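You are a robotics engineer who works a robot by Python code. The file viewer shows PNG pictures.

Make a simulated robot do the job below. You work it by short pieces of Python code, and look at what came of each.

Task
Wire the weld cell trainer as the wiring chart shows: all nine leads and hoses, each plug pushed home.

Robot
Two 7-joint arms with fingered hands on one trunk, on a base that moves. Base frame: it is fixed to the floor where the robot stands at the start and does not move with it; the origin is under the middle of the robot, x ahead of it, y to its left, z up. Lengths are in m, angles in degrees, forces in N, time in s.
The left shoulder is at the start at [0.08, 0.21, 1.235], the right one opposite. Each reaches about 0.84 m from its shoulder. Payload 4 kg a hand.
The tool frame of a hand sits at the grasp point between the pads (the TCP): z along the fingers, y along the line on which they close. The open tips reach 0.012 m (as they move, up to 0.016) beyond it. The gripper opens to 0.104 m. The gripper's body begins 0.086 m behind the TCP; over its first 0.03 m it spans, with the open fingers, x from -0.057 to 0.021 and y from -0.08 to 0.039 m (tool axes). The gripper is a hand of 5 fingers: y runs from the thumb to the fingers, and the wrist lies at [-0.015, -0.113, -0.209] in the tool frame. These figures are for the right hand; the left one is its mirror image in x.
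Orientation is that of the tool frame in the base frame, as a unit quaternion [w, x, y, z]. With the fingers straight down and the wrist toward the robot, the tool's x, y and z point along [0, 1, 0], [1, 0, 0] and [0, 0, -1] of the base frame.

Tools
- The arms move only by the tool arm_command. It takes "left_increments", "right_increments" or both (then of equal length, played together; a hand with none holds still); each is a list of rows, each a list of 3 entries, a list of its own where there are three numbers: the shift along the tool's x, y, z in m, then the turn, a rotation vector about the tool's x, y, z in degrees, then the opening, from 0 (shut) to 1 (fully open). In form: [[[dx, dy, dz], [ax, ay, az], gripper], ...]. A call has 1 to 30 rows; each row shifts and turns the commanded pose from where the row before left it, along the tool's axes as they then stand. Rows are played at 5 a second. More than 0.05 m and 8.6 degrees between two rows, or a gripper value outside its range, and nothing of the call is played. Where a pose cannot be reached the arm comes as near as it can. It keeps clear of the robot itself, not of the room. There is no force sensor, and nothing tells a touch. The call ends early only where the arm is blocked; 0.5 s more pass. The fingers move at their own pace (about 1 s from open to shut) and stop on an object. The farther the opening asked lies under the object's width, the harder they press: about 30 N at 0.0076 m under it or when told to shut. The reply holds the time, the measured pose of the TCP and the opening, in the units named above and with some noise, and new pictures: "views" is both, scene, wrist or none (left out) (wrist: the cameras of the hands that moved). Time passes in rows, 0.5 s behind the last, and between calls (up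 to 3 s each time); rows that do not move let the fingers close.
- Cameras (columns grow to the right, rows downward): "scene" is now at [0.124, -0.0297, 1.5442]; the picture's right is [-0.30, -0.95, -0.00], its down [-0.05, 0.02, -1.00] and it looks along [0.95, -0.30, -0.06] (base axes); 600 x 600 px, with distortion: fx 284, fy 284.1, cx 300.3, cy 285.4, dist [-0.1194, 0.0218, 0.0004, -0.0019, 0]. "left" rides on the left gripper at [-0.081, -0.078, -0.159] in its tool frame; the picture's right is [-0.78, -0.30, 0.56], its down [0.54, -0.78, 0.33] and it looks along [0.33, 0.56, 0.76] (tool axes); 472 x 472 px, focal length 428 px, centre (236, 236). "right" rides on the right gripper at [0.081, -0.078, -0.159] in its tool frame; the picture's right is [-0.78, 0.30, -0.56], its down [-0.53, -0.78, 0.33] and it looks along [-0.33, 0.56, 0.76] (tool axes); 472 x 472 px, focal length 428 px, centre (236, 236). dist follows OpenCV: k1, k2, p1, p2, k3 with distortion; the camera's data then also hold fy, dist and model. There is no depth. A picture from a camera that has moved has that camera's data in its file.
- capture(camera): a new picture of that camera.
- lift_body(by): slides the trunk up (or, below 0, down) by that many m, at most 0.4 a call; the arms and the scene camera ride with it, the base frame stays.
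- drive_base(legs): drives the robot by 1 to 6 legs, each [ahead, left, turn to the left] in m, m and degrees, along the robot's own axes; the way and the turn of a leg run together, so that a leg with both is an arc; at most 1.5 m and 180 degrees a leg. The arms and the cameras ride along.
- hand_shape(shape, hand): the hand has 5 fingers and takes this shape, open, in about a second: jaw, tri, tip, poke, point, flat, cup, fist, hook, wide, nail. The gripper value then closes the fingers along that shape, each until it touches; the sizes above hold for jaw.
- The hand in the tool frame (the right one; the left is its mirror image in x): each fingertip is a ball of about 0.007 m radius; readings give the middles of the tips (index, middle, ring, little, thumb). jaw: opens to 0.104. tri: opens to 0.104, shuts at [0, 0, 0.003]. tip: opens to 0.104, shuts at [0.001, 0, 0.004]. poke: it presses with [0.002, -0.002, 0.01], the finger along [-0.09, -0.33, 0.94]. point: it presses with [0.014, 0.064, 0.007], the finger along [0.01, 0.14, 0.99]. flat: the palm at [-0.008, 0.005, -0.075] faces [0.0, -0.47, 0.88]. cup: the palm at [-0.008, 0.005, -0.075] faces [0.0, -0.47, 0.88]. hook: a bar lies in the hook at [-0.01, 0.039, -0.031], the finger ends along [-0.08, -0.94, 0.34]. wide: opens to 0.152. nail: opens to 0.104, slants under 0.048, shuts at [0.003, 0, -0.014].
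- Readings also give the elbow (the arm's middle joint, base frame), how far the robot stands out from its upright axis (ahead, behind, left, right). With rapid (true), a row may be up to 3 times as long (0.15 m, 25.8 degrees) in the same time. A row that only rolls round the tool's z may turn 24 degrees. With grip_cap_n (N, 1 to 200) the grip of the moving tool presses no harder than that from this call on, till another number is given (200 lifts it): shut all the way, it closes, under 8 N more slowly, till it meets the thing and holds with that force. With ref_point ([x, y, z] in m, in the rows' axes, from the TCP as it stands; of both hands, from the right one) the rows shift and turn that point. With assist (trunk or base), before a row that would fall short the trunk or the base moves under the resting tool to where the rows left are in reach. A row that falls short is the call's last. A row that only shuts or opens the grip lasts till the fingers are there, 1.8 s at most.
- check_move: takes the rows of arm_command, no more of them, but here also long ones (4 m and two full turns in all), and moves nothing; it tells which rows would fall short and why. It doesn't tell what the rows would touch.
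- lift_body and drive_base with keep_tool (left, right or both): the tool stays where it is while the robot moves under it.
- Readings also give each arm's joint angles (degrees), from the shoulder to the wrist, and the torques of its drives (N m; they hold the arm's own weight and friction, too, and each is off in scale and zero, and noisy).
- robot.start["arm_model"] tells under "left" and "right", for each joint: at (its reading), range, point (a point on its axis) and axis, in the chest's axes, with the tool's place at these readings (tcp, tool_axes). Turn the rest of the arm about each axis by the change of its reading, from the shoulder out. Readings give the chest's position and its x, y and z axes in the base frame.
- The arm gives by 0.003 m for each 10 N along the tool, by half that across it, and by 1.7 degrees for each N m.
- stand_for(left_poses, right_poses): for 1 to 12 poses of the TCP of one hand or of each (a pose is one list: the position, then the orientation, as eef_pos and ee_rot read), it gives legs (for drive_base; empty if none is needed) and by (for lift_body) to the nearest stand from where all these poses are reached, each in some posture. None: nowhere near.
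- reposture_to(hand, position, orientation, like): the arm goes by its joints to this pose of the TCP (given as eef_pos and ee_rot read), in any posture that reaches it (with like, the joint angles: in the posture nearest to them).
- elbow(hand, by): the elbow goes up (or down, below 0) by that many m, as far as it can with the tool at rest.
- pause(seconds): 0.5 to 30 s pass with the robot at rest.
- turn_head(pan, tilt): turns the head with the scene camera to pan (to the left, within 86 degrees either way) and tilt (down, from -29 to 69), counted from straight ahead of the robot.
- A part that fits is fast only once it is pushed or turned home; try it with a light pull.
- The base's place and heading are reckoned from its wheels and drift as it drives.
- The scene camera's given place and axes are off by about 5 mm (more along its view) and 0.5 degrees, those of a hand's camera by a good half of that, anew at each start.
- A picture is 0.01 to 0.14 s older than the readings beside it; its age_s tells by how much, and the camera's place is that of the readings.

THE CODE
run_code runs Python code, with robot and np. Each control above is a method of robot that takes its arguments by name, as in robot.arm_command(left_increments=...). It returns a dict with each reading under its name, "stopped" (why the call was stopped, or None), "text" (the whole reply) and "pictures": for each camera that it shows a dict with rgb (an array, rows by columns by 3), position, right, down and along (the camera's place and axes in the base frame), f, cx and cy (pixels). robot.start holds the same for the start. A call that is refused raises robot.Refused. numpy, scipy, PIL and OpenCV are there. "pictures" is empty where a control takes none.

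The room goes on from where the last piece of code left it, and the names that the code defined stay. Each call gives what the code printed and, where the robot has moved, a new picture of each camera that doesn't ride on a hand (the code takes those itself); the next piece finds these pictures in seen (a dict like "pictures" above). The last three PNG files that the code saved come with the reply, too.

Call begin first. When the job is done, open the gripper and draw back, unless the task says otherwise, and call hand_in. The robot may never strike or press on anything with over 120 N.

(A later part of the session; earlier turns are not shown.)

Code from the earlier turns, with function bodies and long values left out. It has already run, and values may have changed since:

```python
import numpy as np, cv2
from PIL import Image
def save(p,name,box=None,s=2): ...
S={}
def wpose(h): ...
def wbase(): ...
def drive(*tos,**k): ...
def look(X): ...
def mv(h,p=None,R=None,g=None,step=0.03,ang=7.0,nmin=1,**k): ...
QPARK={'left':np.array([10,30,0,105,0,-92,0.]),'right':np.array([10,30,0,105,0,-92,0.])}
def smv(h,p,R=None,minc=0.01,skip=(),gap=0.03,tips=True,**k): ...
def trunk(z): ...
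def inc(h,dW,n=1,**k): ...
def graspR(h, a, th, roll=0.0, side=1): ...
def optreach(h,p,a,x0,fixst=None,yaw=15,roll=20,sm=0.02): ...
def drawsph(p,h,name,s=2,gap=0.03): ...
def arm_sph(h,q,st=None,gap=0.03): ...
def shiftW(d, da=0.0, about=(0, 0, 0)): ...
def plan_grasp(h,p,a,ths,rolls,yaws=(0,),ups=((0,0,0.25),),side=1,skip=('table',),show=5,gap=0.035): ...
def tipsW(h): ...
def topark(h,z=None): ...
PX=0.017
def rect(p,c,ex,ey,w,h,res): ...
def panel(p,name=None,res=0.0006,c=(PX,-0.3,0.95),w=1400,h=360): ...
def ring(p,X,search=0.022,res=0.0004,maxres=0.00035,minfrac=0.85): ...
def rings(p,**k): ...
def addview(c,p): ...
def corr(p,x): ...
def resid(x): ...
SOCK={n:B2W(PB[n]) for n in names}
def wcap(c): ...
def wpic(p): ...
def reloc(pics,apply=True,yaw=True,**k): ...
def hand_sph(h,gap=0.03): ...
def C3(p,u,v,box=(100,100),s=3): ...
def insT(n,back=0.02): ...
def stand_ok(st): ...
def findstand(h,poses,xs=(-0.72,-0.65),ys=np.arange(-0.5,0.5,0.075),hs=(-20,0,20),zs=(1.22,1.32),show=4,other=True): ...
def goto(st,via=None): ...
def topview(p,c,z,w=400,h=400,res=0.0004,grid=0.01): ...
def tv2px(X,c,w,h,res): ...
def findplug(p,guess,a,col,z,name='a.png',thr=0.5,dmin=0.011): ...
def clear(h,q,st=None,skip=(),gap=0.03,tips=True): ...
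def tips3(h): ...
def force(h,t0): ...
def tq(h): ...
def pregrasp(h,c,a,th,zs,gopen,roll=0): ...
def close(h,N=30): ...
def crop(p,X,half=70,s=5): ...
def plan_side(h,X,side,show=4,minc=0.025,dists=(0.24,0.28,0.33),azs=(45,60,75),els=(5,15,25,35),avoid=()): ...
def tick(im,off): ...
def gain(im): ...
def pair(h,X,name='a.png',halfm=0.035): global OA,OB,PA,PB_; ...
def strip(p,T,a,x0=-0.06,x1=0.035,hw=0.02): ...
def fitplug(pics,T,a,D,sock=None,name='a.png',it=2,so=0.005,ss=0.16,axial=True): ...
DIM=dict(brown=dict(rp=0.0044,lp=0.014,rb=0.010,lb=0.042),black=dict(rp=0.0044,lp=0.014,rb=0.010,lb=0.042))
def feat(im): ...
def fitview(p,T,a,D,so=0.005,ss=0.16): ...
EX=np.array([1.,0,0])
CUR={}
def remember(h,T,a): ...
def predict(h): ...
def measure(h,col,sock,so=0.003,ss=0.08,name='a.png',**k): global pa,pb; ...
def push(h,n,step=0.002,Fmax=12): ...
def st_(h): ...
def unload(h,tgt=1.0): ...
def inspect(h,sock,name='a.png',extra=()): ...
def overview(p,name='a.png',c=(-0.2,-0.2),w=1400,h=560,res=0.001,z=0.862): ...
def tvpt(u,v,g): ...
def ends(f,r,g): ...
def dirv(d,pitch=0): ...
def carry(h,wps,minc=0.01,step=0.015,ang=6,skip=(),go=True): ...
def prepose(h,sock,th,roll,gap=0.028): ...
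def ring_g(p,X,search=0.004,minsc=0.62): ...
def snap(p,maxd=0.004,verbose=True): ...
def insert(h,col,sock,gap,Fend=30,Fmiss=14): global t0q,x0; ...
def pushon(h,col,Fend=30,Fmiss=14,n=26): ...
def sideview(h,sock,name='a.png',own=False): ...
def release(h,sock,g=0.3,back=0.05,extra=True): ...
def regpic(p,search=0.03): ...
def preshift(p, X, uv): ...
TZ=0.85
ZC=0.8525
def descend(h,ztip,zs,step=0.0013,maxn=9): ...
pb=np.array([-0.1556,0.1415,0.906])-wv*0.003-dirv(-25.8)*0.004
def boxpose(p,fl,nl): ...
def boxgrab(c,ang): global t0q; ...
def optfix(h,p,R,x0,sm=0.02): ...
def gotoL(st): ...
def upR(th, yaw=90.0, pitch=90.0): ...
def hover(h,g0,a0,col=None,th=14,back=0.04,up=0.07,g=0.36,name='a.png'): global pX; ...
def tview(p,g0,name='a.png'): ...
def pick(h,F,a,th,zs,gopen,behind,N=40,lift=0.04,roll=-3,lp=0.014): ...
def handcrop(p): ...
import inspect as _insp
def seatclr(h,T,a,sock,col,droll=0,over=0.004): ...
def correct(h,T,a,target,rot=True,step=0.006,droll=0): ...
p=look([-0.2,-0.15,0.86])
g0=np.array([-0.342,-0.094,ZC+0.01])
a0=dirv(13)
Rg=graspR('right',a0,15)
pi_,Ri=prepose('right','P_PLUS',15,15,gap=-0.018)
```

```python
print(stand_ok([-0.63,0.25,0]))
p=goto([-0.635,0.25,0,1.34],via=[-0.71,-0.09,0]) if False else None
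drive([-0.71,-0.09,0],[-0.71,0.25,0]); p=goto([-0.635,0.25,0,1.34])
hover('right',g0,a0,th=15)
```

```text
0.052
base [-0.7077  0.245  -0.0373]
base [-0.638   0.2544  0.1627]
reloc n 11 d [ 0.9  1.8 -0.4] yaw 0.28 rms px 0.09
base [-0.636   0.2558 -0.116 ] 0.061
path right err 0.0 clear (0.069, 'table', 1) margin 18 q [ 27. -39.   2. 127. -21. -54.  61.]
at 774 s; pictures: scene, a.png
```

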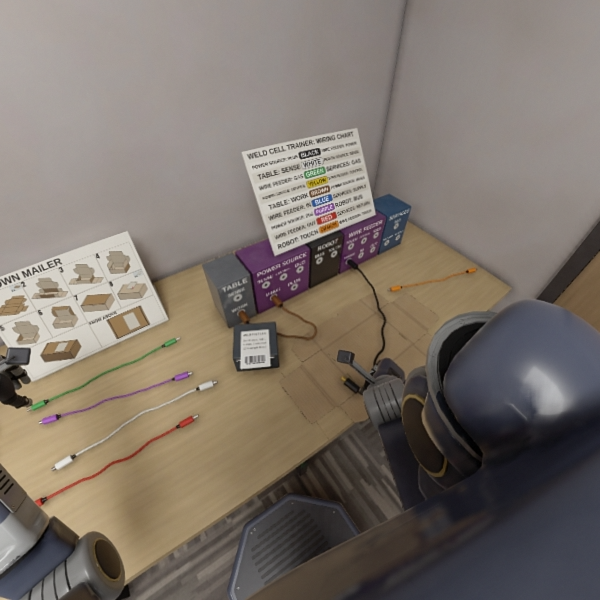

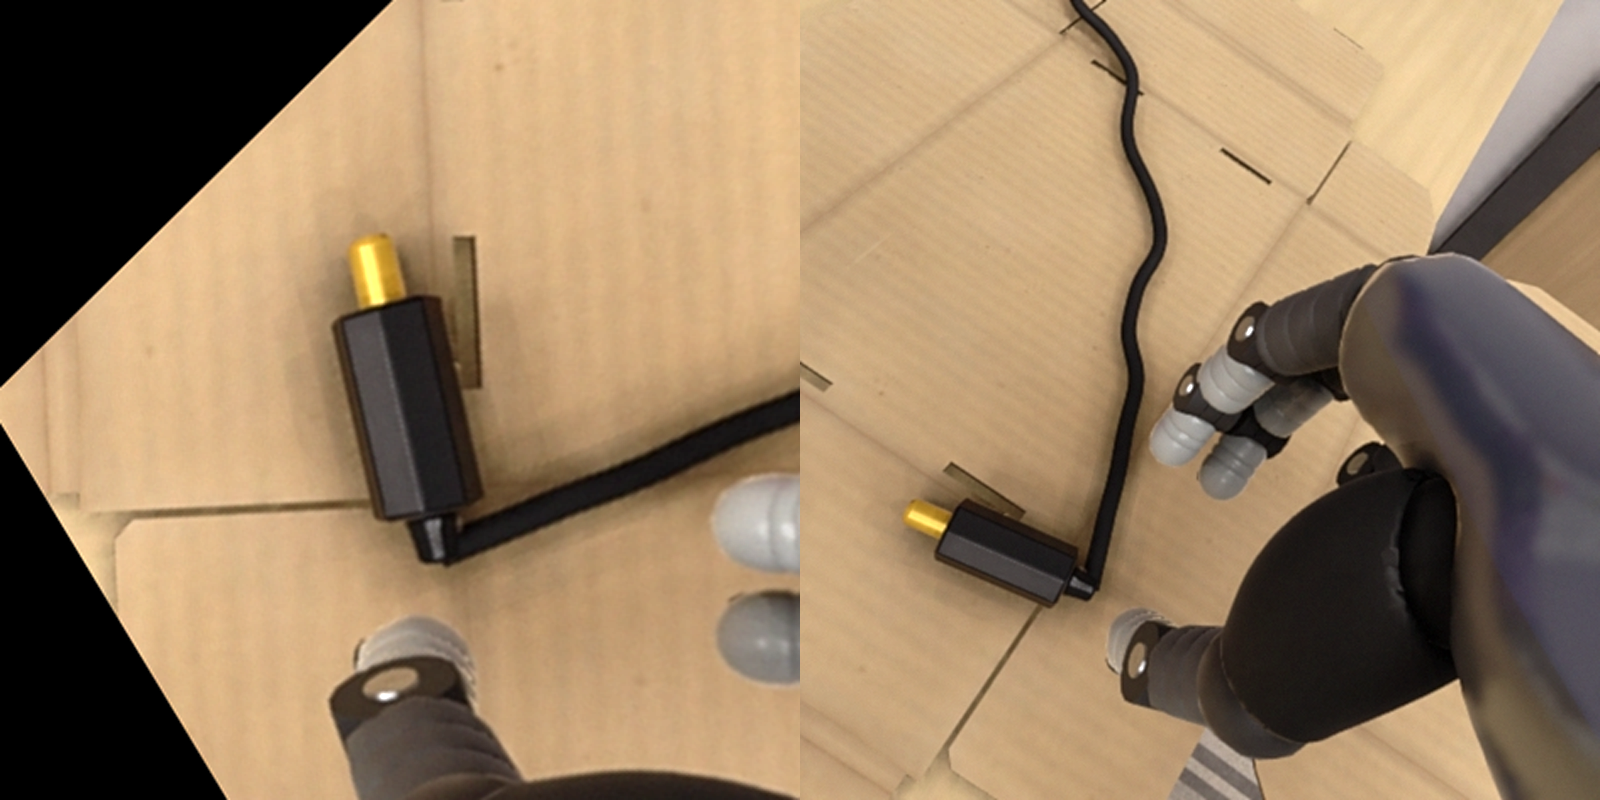

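```python
F_,a_=ends((386,311),(429,508),g0)
pick('right',F_,a_,16,ZC,0.36,0.023,N=35)
```

```text
front [-0.3243 -0.0913  0.8625] len 0.0403 dir 12.3
path right err 0.0 clear (0.186, 'label', 21) margin 23 q [ 24. -34.  -4. 118. -34. -53.  75.]
descend 0.8644|-2.0 0.8621|-1.9 0.8617|-3.8 0.8620|-7.4
width 0.0157 [[0.0092, 0.0142, 0.004], [-0.0085, 0.0153, 0.0043], [0.0, -0.0189, 0.0028]]
tips z [0.8673 0.8621 0.8639]
width 0.014 [[0.0091, 0.0136, 0.0043], [-0.0088, 0.0126, 0.0038], [0.0002, -0.017, 0.0028]]
at 781 s; pictures: scene, a.png
```

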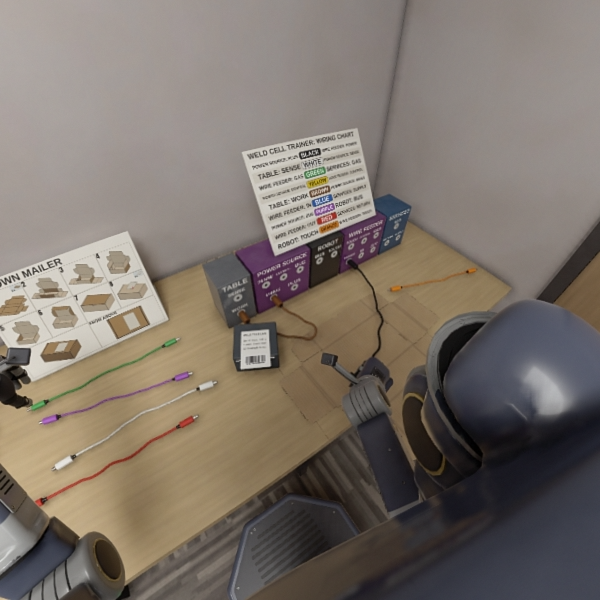

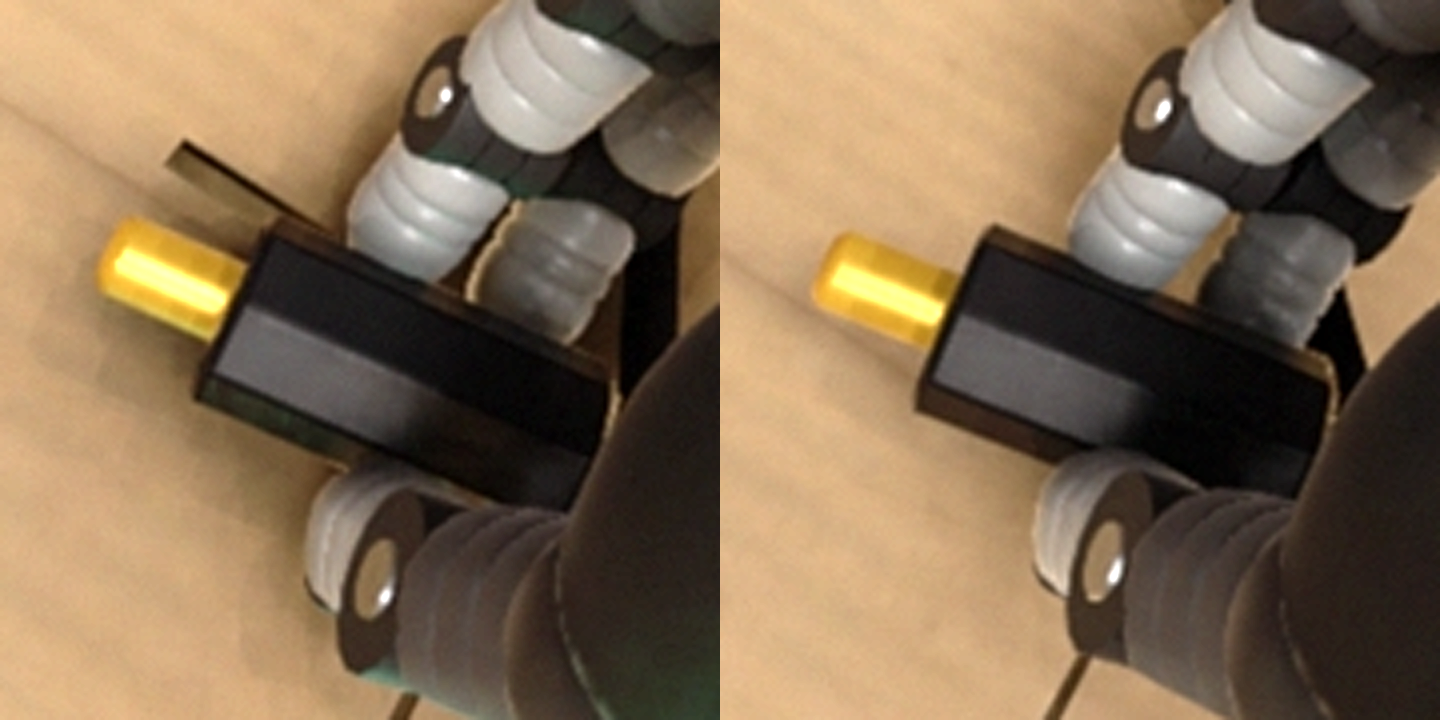

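```python
pi_,Ri=prepose('right','P_PLUS',16,15,gap=0.035)
carry('right',[((-0.25,-0.15,0.92),graspR('right',dirv(8),16,5)),(pi_,Ri)],step=0.012,ang=4)
sv=plan_side('left',SOCK['P_PLUS']-[0.02,0,0],1,show=8)
```

```text
path right err 0.0 clear (0.034, 'table', 1) margin 29 q [ 18.  34.  -1.  60. -17. -75.  82.]
end err [ 1.7  1.2 -0.3] 0.1 width 0.0126 [17.3, 33.4, -0.6, 61.5, -17.9, -75.8, 81.7]
4.84 (0.33, 60, 15, 160) [-20.  51. -74.  47. -16.  -7. -57.] (0.027, 'other', 1)
4.89 (0.33, 60, 15, 140) [-17.  55. -78.  45.  11.  -3. -59.] (0.026, 'other', 15)
5.08 (0.33, 75, 5, 140) [-20.  58. -96.  18.  23.  40. -56.] (0.026, 'trainer', 2)
5.09 (0.33, 45, 15, 80) [-26.  41. -38.  44.  -4.  -7. -16.] (0.032, 'blk', 2)
5.18 (0.33, 60, 15, 120) [-15.  62. -91.  41.  43.   4. -57.] (0.026, 'other', 15)
5.24 (0.33, 75, 15, 160) [ -15.   64. -101.   35.   15.   20.  -65.] (0.042, 'blk', 6)
5.48 (0.33, 45, 25, 60) [-26.  46. -37.  42.  25. -18. -23.] (0.03, 'blk', 2)
5.51 (0.33, 45, 25, 80) [-27.  50. -40.  42.  20. -22. -33.] (0.03, 'other', 13)
at 787 s; pictures: scene
```

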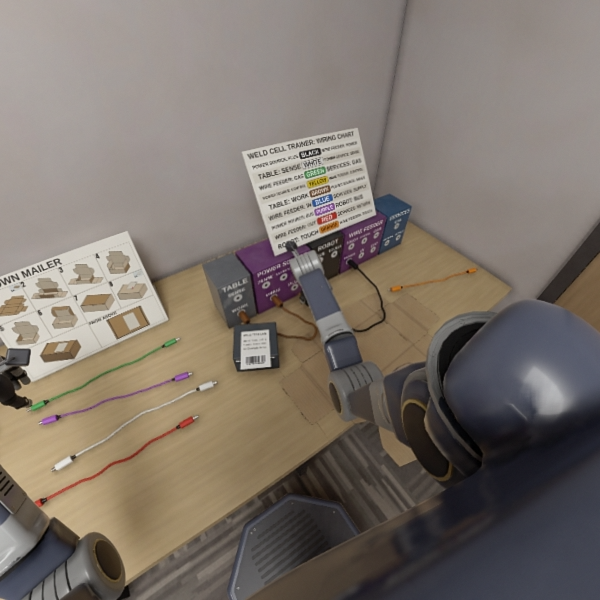

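```python
mv('left',sv[0][4],sv[0][5],g=0.3)
T,a=measure('right','black','P_PLUS',so=0.006,ss=0.2); save(pb,'b.png')
for d in (0,5,10): seatclr('right',T,a,'P_PLUS','black',d)
```

```text
snap right ['P_BUS', 'P_PLUS'] 0 [1.3 0.6 0.4] [ 0.    0.01 -0.02] res px 0.07
snap left ['P_SENSE', 'P_CTRL', 'P_BUS', 'P_PLUS', 'R_BUS'] 0 [ 1.8 -0.6 -0.2] [-0.05  0.03 -0.01] res px 0.25
fit rp [np.float64(4.35), np.float64(4.8)] rb [np.float64(10.7), np.float64(10.2)] xt [np.float64(0.2), np.float64(-0.5)] view angle 67.0
tip-socket mm [-31.69   0.79  -2.41] yaw,pitch [-0.5 -2.4]
droll 0 err 0.0 [ 16.  42.  -1.  47. -18. -68.  85.] {'chart': (0.029, 21), 'trainer': (0.009, 3), 'table': (0.052, 4)} (0.03, 'other', 36)
droll 5 err 0.0 [ 17.  43.   1.  46. -13. -69.  82.] {'chart': (0.03, 21), 'trainer': (0.009, 3), 'table': (0.049, 4)} (0.04, 'other', 36)
droll 10 err 0.0 [ 19.  45.   3.  43.  -9. -70.  79.] {'chart': (0.03, 21), 'trainer': (0.009, 3), 'table': (0.046, 4)} (0.051, 'other', 37)
at 793 s; pictures: scene, a.png, b.png
```

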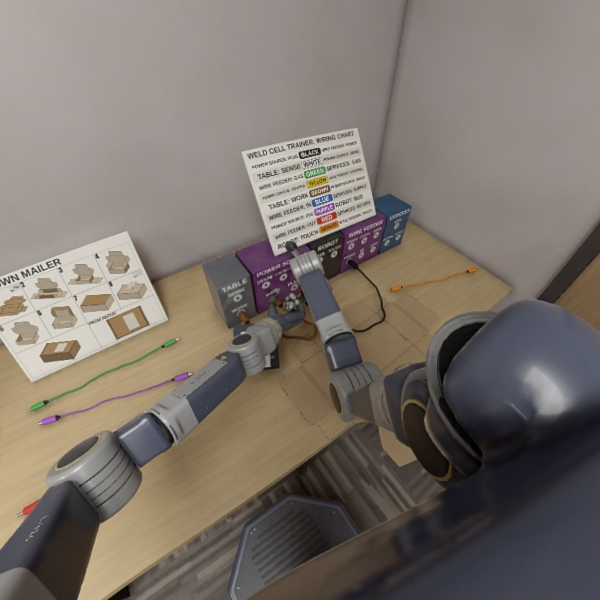

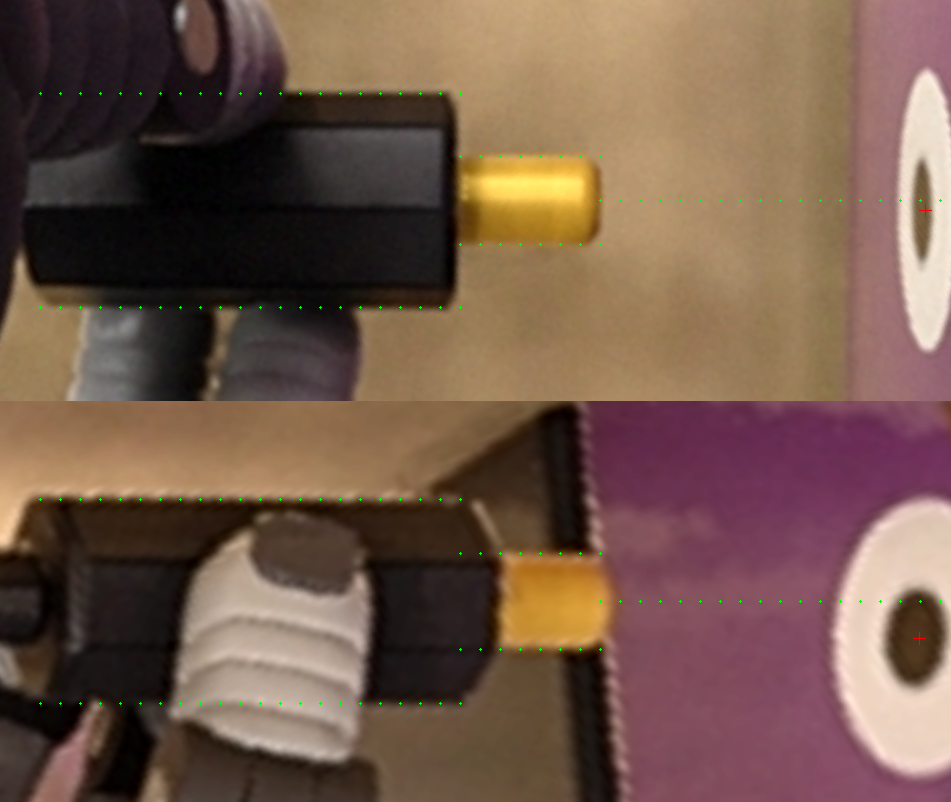

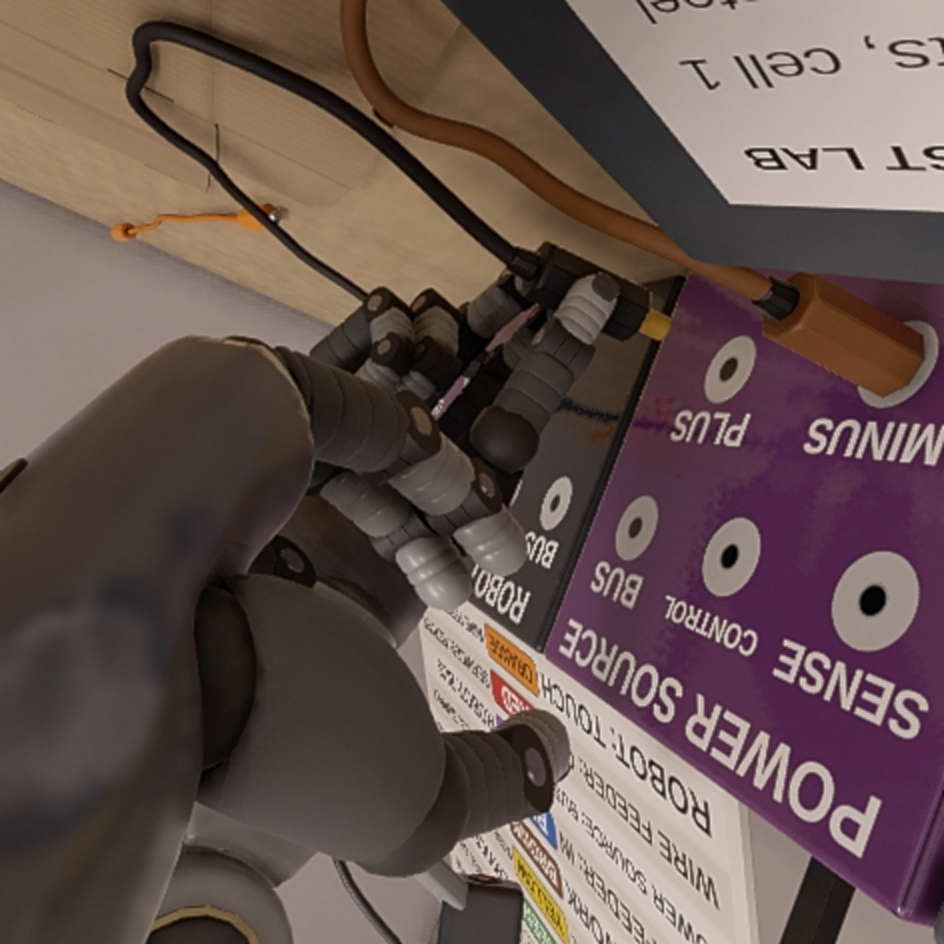

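```python
correct('right',T,a,SOCK['P_PLUS']-[0.022,0,0])
T,a=measure('right','black','P_PLUS',so=0.003,ss=0.08)
```

```text
snap right ['P_BUS'] 1 [3.6 0.1 0.2] [ 0.01 -0.02  0.  ] res px 0.02
snap left ['P_SENSE', 'P_CTRL', 'P_BUS', 'P_MINUS', 'P_PLUS', 'R_BUS'] 0 [ 2.2 -0.8 -0.2] [-0.04 -0.01  0.  ] res px 0.21
fit rp [np.float64(4.2), np.float64(4.5)] rb [np.float64(10.6), np.float64(10.2)] xt [np.float64(-0.1), np.float64(-0.3)] view angle 66.0
tip-socket mm [-21.55   0.8    1.05] yaw,pitch [1.4 1.6]
at 795 s; pictures: scene, a.png
```

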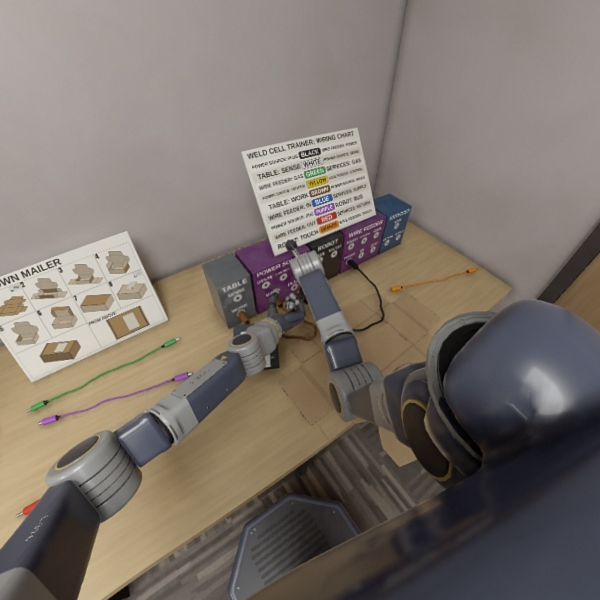

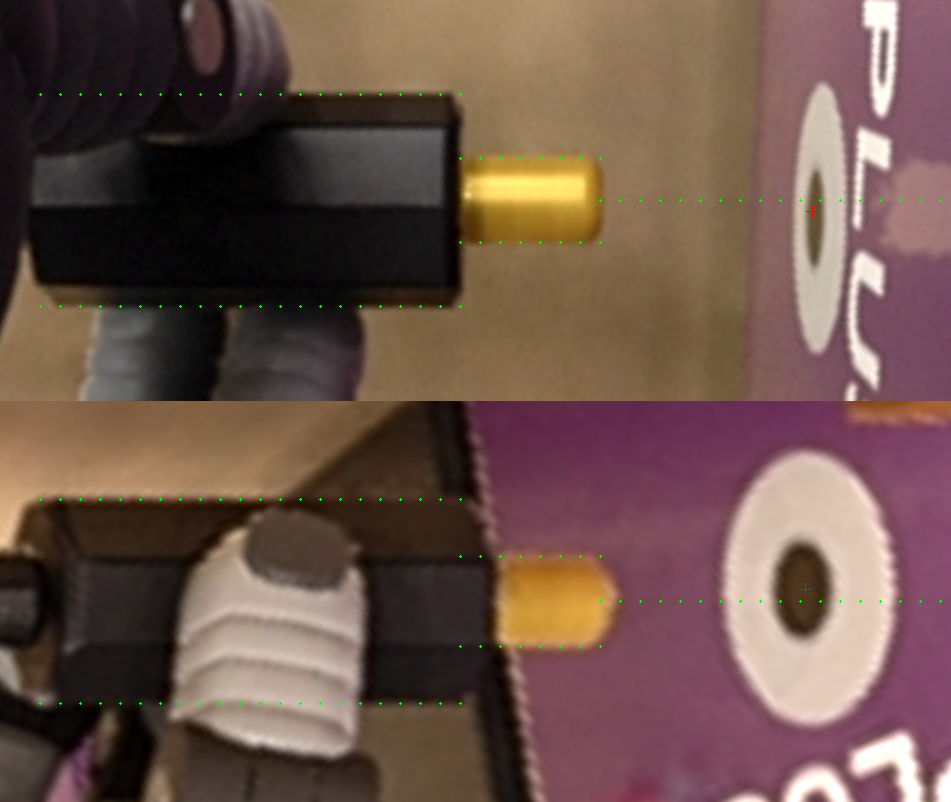

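```python
a2=a+EX*0.6; a2/=np.linalg.norm(a2)
correct('right',T+[0,0.0005,0],a2,SOCK['P_PLUS']-[0.0215,0,0])
ok=insert('right','black','P_PLUS',0.022,Fend=26); sideview('right','P_PLUS')
```

```text
-1.1,0.2,0.7|0,-0,-0  0.9,-1.1,0.1|0,-0,-0  1.2,-1.3,0.0|1,1,1  2.1,0.2,0.4|0,0,1  3.1,0.6,0.8|3,1,1  3.1,-3.0,1.2|5,6,-1  6.5,-1.6,1.1|3,4,-2  6.8,-0.7,2.1|5,3,-3  7.3,-0.1,1.0|7,2,-4  7.9,-0.2,0.0|8,1,-5  9.6,0.3,-0.5|10,2,-4  10.2,0.2,-0.3|12,1,-4  10.8,-0.2,1.3|14,2,-5  11.3,0.0,1.0|15,3,-5  13.7,-1.1,-1.0|13,4,-6  16.5,-0.4,-0.3|11,4,-6  17.0,-2.1,-0.4|12,5,-5  19.0,-2.2,1.4|12,6,-6  19.6,-2.0,1.4|13,6,-7  19.9,-1.0,1.0|15,8,-8  19.9,-1.2,0.8|18,8,-8  20.4,-1.1,0.9|20,8,-9
[[0.008, 0.0111, 0.0034], [-0.0047, 0.0131, 0.0036], [-0.0075, -0.0149, 0.0019]]
at 810 s; pictures: scene, a.png
```

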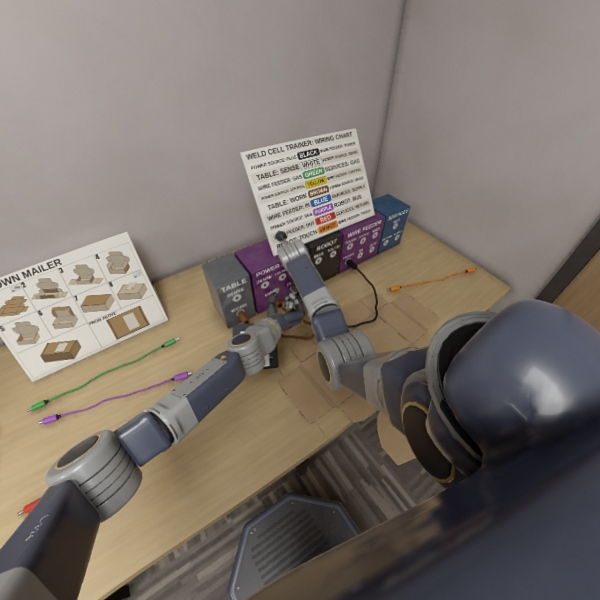

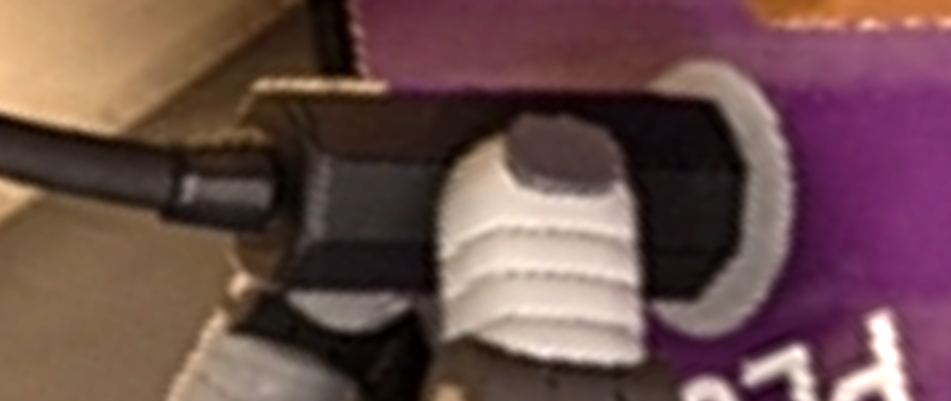

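```python
release('right','P_PLUS')
```

```text
d [19.9 -1.   0.9] F [14.5  9.5 -8. ] plug dir [-0.1  0.4] thumb [-0.0075, -0.0149, 0.0019]
  d [19.4 -0.8  0.9] F [ 8.8  9.7 -6.8] plug dir [-0.1  0.7] thumb [-0.0058, -0.0154, 0.0023]
  d [19.7 -0.4  1.2] F [ 3.3 10.3 -4.7] plug dir [-0.   0.9] thumb [-0.0058, -0.0154, 0.0023]
  d [19.5 -0.4  1.2] F [ 3.5  9.9 -5.4] plug dir [-0.   0.9] thumb [-0.0058, -0.0154, 0.0023]
  d [19.2 -0.3  1.2] F [ 0.2 10.  -4.5] plug dir [0.1 1. ] thumb [-0.0047, -0.0157, 0.0019]
snap right ['P_BUS'] 0 [1.1 0.2 0.2] [ 0.01 -0.02  0.  ] res px 0.02
snap left ['P_SENSE', 'P_CTRL', 'P_BUS', 'R_BUS', 'R_TOUCH'] 1 [ 0.3  0.4 -0. ] [-0.03 -0.01 -0.01] res px 0.78
at 816 s; pictures: scene, a.png
```

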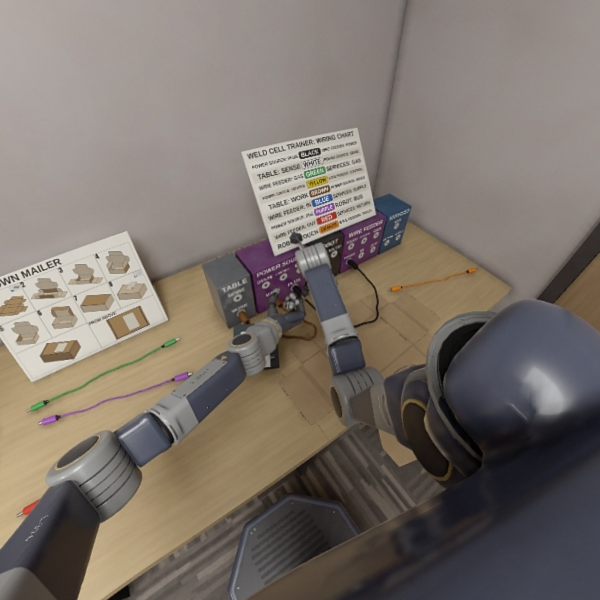

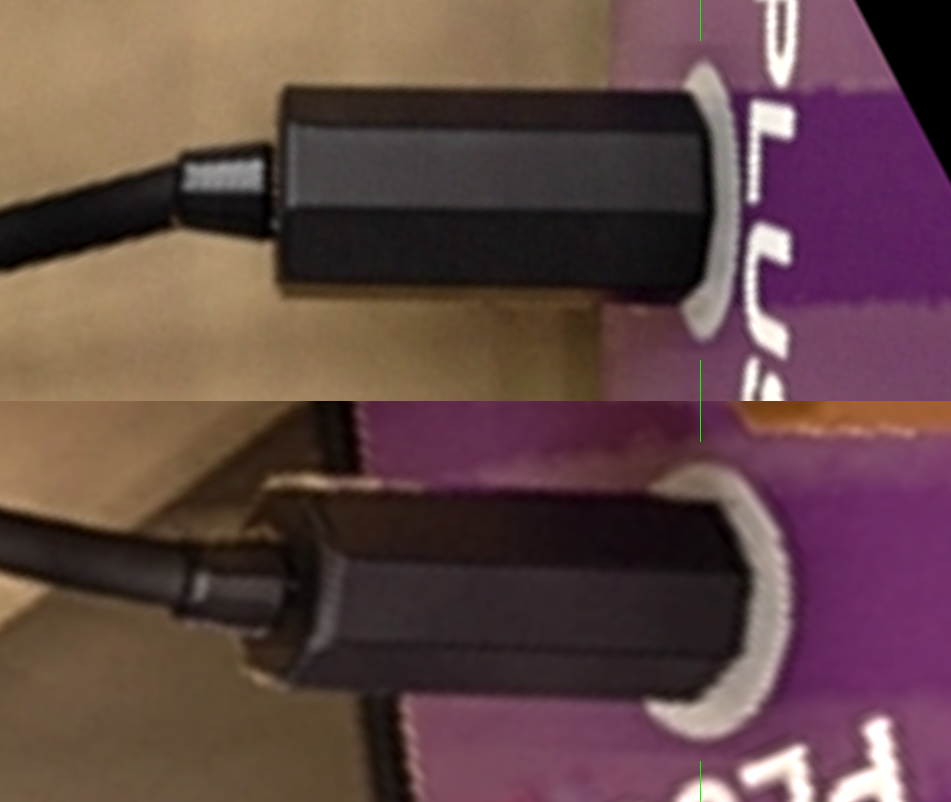

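```python
def gapview(h,sock,dx=0.010,name='a.png',move=True):
    if move:
        p=wcap(h); d=PX-dx-p['position'][0]; smv(h,wpose(h)[0]+[d,0,0],minc=0.008,step=0.012,gap=0.04)
    p,_=snap(wcap(h),verbose=False); print('cam',p['position'])
    im=gain(strip(p,SOCK[sock],EX,-0.05,0.012,0.016)[0]); im=cv2.resize(im,None,fx=1.6,fy=1.6,interpolation=cv2.INTER_CUBIC)
    Image.fromarray(im).save(name); return p
p=gapview('right','P_PLUS',0.012)
```

```text
path right err 0.0 clear (0.023, 'trainer', 0) margin 35 q [ 16.  40.   0.  57. -18. -77.  82.]
snap right NONE
cam [ 0.004  -0.1278  1.1227]
at 818 s; pictures: scene, a.png
```

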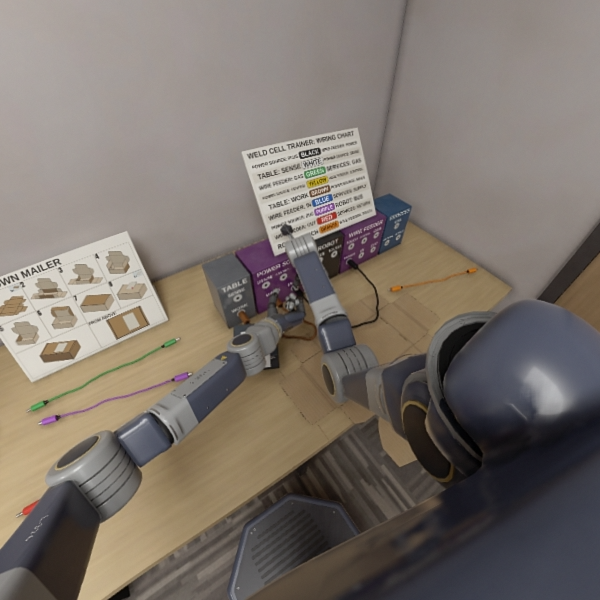

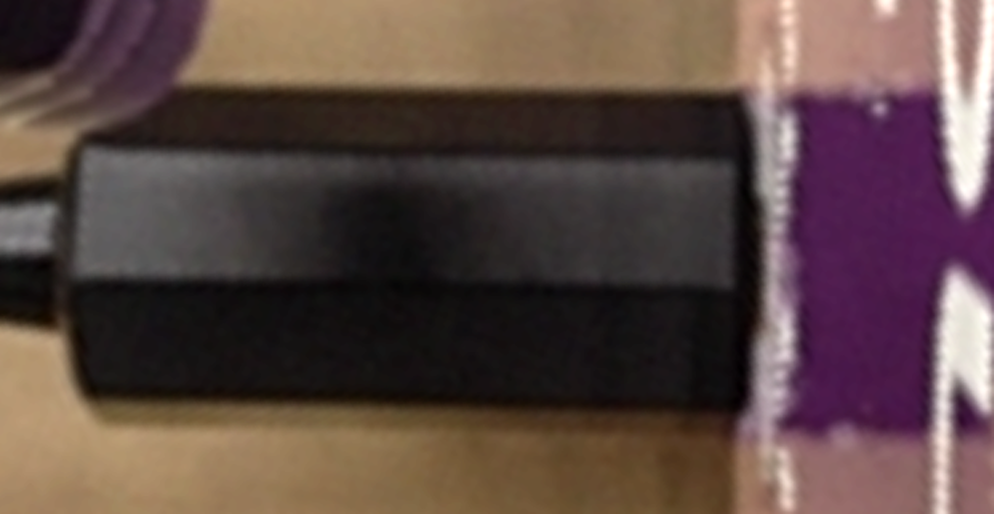

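```python
inc('right',[-0.06,0,0.03],4); inc('right',[-0.03,0,0.06],3); inc('left',[-0.03,0.03,0.07],4); topark('left'); topark('right')
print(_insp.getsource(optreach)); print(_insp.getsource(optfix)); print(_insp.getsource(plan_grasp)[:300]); print(QPARK)
```

```text
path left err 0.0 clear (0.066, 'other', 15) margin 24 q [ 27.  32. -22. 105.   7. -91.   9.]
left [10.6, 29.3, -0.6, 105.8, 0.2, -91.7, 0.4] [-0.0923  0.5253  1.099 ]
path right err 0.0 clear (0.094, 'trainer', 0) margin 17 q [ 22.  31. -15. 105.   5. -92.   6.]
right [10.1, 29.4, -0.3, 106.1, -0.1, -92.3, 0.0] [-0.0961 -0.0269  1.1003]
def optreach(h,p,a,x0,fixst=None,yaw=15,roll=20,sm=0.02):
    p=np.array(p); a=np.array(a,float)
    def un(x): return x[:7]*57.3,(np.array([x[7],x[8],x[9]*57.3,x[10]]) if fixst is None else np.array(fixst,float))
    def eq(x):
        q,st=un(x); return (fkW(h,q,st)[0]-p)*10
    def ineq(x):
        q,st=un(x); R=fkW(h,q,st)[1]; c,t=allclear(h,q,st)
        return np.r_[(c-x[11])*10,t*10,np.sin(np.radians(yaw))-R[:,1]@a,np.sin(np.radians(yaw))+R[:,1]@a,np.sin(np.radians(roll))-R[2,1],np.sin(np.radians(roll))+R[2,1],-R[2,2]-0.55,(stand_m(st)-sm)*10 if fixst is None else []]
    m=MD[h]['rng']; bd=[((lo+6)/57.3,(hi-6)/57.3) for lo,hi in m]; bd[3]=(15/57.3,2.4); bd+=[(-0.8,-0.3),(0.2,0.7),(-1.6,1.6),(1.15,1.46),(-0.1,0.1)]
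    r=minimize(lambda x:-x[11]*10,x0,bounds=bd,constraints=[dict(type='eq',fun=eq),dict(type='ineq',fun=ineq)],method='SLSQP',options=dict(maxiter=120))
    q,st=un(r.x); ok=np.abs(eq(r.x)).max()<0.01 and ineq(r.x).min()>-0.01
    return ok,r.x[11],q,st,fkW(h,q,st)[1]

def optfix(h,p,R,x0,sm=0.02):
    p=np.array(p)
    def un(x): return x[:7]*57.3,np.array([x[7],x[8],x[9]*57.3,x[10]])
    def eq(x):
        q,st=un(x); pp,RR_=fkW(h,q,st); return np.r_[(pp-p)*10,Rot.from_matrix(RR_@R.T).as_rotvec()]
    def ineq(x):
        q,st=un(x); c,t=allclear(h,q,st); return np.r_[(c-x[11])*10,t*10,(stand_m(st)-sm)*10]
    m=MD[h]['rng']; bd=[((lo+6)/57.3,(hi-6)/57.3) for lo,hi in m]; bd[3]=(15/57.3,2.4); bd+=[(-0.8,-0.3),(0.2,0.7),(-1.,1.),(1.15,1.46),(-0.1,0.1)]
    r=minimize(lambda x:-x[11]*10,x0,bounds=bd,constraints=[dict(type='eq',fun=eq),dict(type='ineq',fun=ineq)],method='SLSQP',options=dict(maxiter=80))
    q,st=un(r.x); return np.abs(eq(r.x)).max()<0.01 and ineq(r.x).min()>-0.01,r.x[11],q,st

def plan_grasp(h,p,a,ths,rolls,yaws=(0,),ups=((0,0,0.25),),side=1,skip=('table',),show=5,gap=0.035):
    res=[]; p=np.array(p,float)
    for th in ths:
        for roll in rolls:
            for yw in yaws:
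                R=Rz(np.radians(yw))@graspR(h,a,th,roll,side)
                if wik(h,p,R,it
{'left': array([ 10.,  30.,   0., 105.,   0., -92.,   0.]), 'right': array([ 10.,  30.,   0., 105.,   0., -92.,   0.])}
at 833 s; pictures: scene
```

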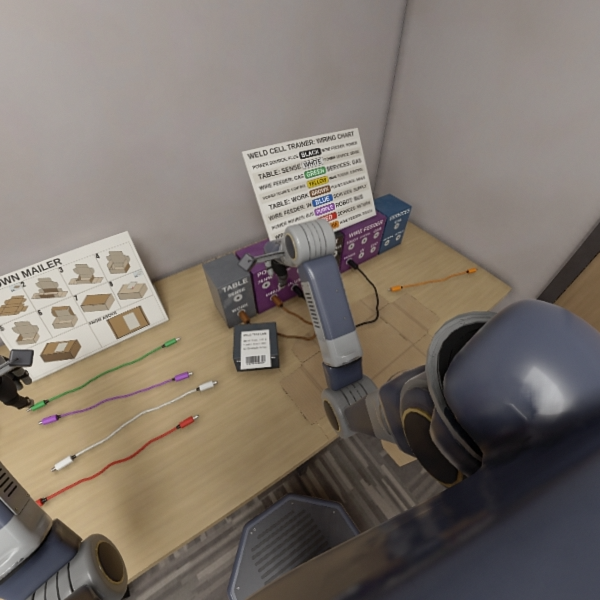

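```python
trunk(1.36); p=look([-0.1,0.3,0.86]); reloc([p]); overview(p,c=(-0.12,0.3),w=900,h=600)
g0=np.array([-0.127,0.228,TZ+0.009]); a0=dirv(-90)
Rg=graspR('left',a0,12); CUR['at']=Rg.T@a0; CUR['Tt']=np.array([0,0,0.0035])+CUR['at']*0.034
pi_,Ri=prepose('left','T_SENSE',12,10,gap=-0.016)
res=findstand('left',[(g0,Rg),(pi_,Ri)],xs=(-0.72,-0.68,-0.65),ys=np.arange(-0.35,0.3,0.05),hs=(-10,0,10,20),zs=(1.28,1.33,1.38),show=8)
```

```text
reloc n 11 d [ 1.3 -1.8 -0.6] yaw 0.02 rms px 0.1
1.19 [-0.65, -0.3, 0.0, 1.28] [ 44.  46.  12.  42.  28. -74. -55.] [  2.  54.  12.  53. -34. -90.  80.]
1.24 [-0.65, -0.25, 0.0, 1.28] [ 39.  37.  12.  55.  28. -76. -49.] [ -4.  53.  11.  54. -35. -93.  85.]
1.25 [-0.65, -0.25, -10.0, 1.28] [ 50.  36.  17.  59.  27. -81. -53.] [  6.  47.  15.  66. -37. -95.  79.]
1.26 [-0.65, -0.2, -10.0, 1.33] [ 45.  27.  17.  61.  29. -73. -52.] [  0.  43.  14.  62. -36. -92.  88.]
1.28 [-0.65, -0.25, 0.0, 1.33] [ 40.  37.  11.  46.  30. -68. -54.] [ -4.  50.  13.  50. -36. -86.  88.]
1.28 [-0.68, -0.25, -10.0, 1.28] [ 49.  40.  16.  52.  26. -77. -52.] [  6.  53.  15.  56. -38. -92.  81.]
1.32 [-0.65, -0.2, -10.0, 1.38] [ 46.  27.  17.  51.  31. -65. -58.] [ -0.  41.  16.  56. -37. -84.  92.]
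1.34 [-0.68, -0.2, -10.0, 1.28] [ 44.  32.  15.  64.  26. -77. -46.] [  1.  52.  14.  56. -38. -94.  87.]
at 835 s; pictures: scene, a.png
```

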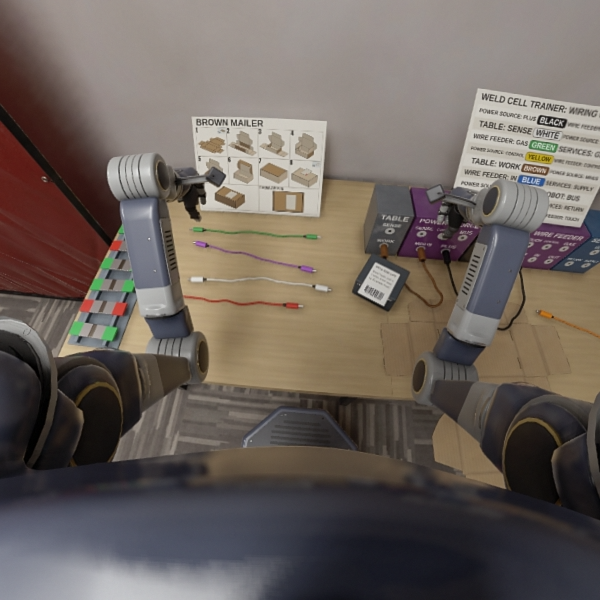

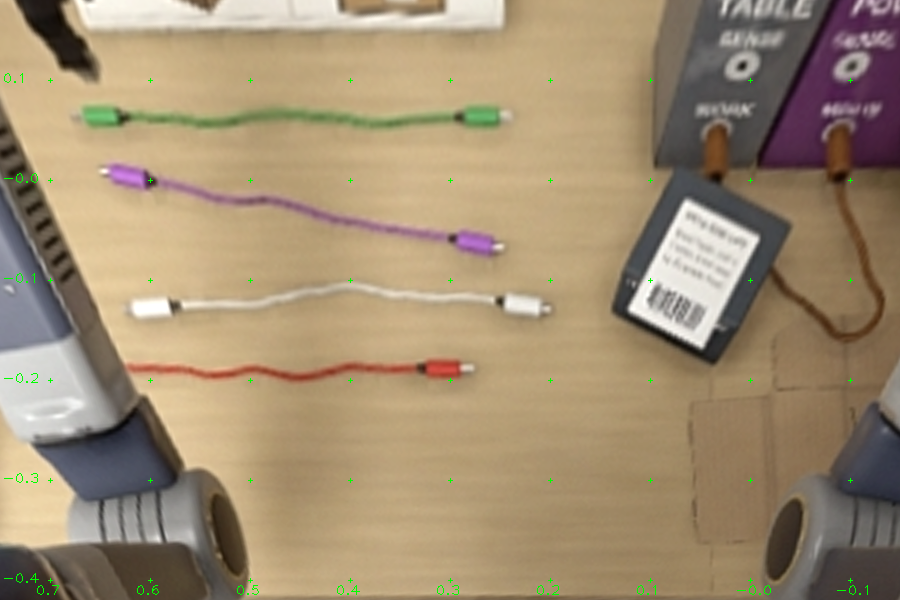

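```python
g0=np.array([-0.125,0.228,TZ+0.009]); a0=dirv(-98)
drive([-0.71,0.25,0],[-0.71,-0.22,0]); p=goto([-0.652,-0.22,0,1.33])
hover('left',g0,a0,th=12)
```

```text
base [-0.7104 -0.2131  0.0635]
base [-0.6547 -0.2251 -0.0365]
reloc n 13 d [-2.1  6.   0. ] yaw 0.15 rms px 0.06
base [-0.6527 -0.2294 -0.1844] 0.052
path left err 0.0001 clear (0.066, 'table', 1) margin 24 q [ 41.  46.  12.  46.  28. -80. -57.]
at 847 s; pictures: scene, a.png
```

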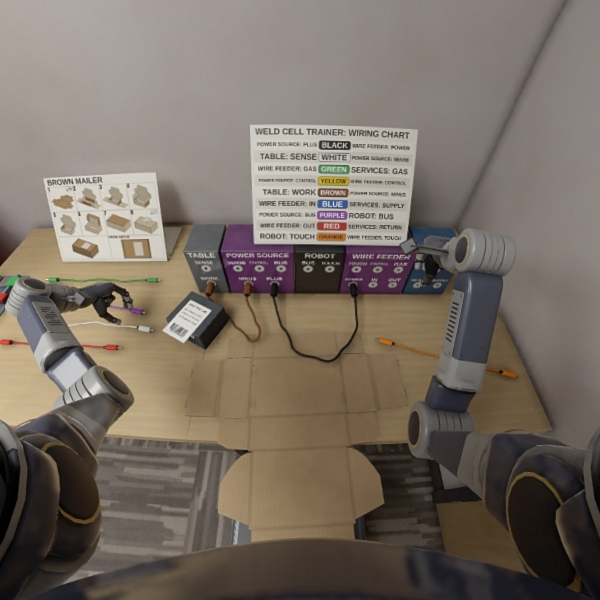

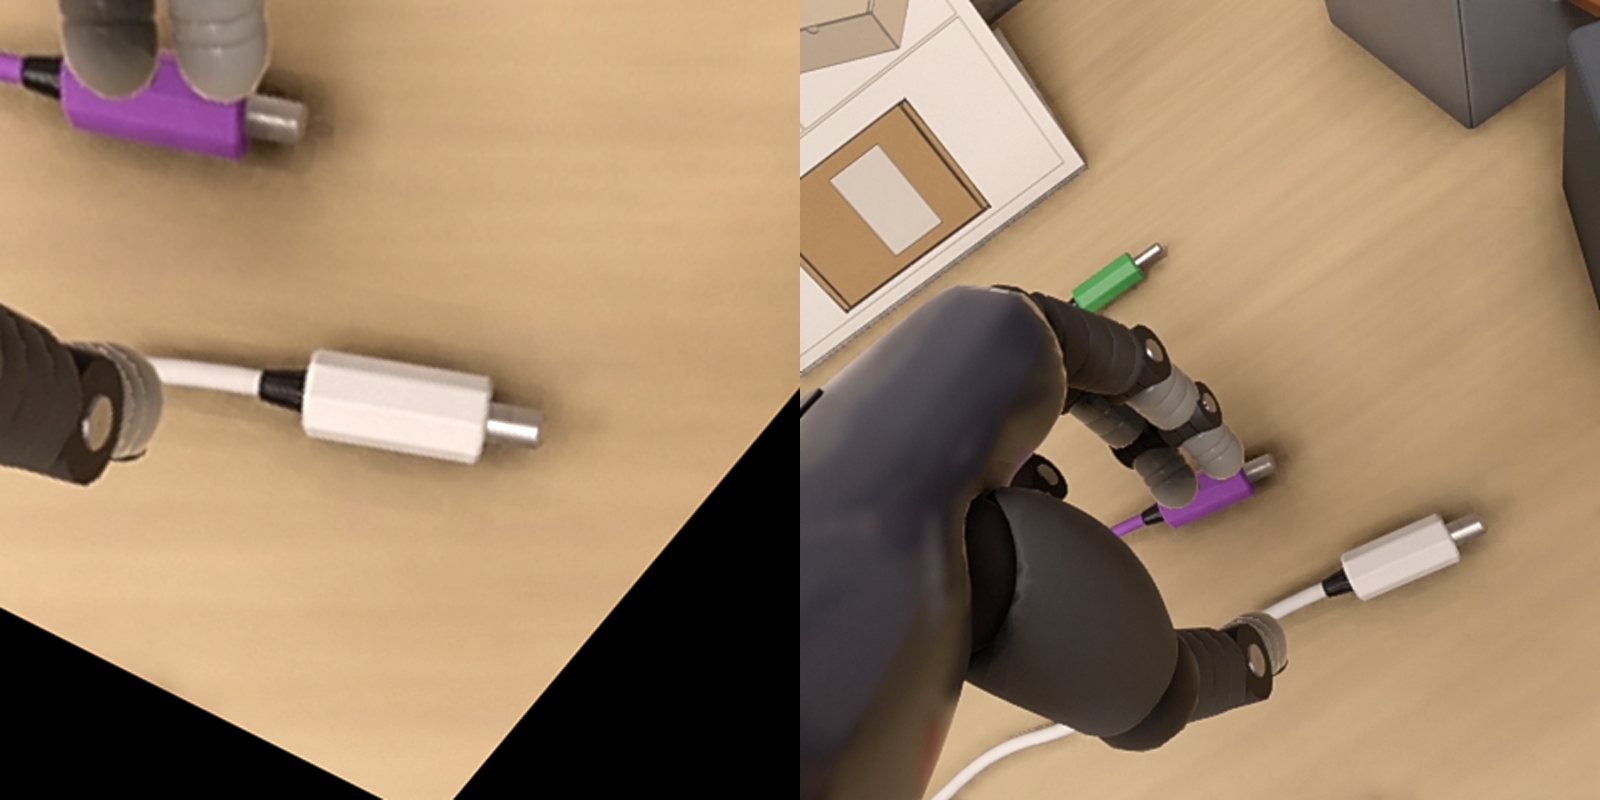

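```python
DIM['white']=dict(rp=0.0035,lp=0.011,rb=0.009,lb=0.036)
F_,a_=ends((487,420),(309,393),g0)
pick('left',F_,a_,10,TZ,0.33,0.020,N=30,lp=0.011)
```

```text
front [-0.1291  0.2105  0.859 ] len 0.036 dir -98.6
path left err 0.0 clear (0.076, 'blk', 0) margin 36 q [ 37.  36.  13.  55.  31. -76. -58.]
descend 0.8611|0.1 0.8609|-0.2 0.8597|-1.4 0.8584|-2.6
width 0.006 [[-0.0102, 0.007, 0.0036], [0.0069, 0.0088, 0.0021], [-0.0001, -0.0161, 0.0027]]
tips z [0.8611 0.8597 0.859 ]
width 0.0056 [[-0.0103, 0.0085, 0.0037], [0.0069, 0.0088, 0.0021], [0.0004, -0.0162, 0.002]]
at 854 s; pictures: scene, a.png
```

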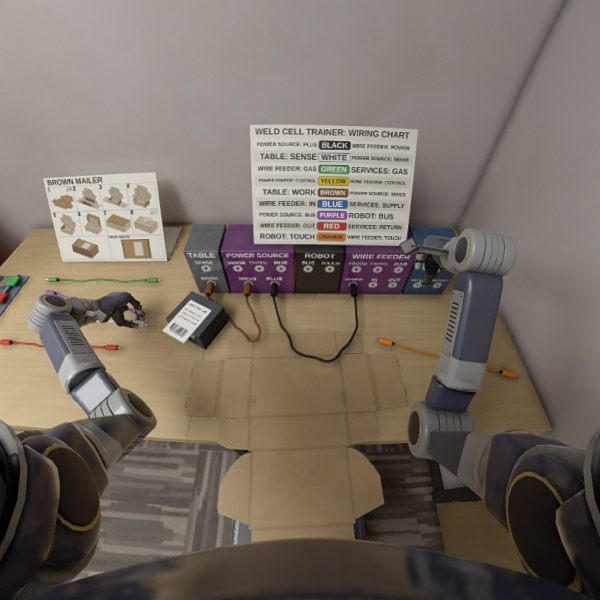

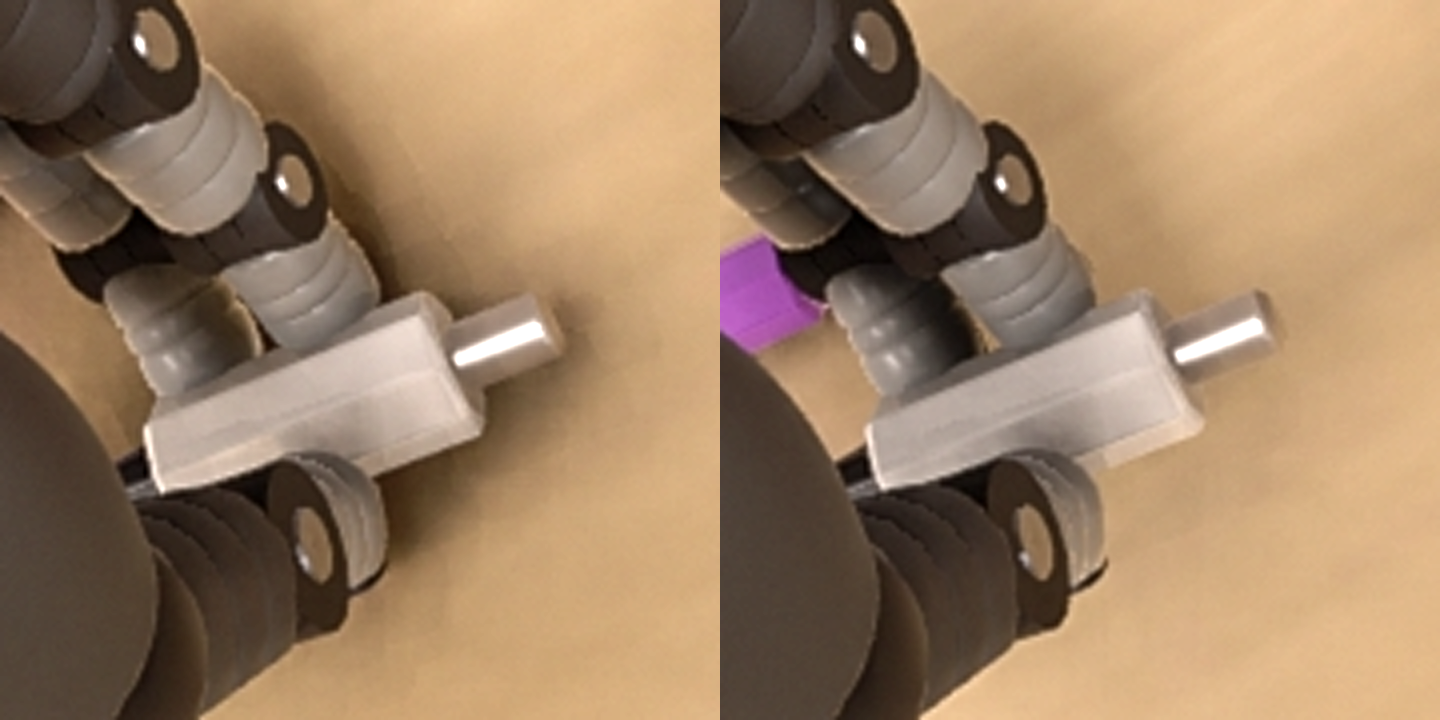

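```python
pi_,Ri=prepose('left','T_SENSE',10,10,gap=0.035)
carry('left',[((-0.125,0.215,0.99),graspR('left',dirv(-75),10,0)),((-0.10,0.13,0.995),graspR('left',dirv(-35),10,-5)),(pi_,Ri)],step=0.012,ang=5)
sv=plan_side('right',SOCK['T_SENSE']-[0.02,0,0],-1,show=6)
```

```text
path left err 0.0 clear (0.031, 'blk', 1) margin 21 q [ -6.  42.   9.  63. -33. -94.  87.]
end err [-0.2 -0.8 -1. ] 0.3 width 0.0051 [-6.5, 41.3, 9.4, 64.8, -33.4, -94.4, 87.0]
4.32 (0.28, 75, 5, 140) [-43.  34.  41.  41.  73. -56.  64.] (0.029, 'blk', 7)
4.39 (0.33, 60, 5, -160) [  17.   44.  -86.   74.   33.   -0. -114.] (0.04, 'other', 1)
4.47 (0.28, 60, 25, 40) [-24.  35.   2.  42.  71. -36.  -9.] (0.033, 'blk', 2)
4.51 (0.33, 60, 5, -180) [-69.  23.  52.  74.  61. -39. 132.] (0.046, 'other', 1)
4.64 (0.33, 45, 5, -100) [  7.  28. -55.  75.  34.  -9. -77.] (0.042, 'other', 15)
4.68 (0.33, 60, 5, -140) [  13.   37.  -67.   72.   93.  -15. -166.] (0.041, 'other', 12)
at 861 s; pictures: scene
```

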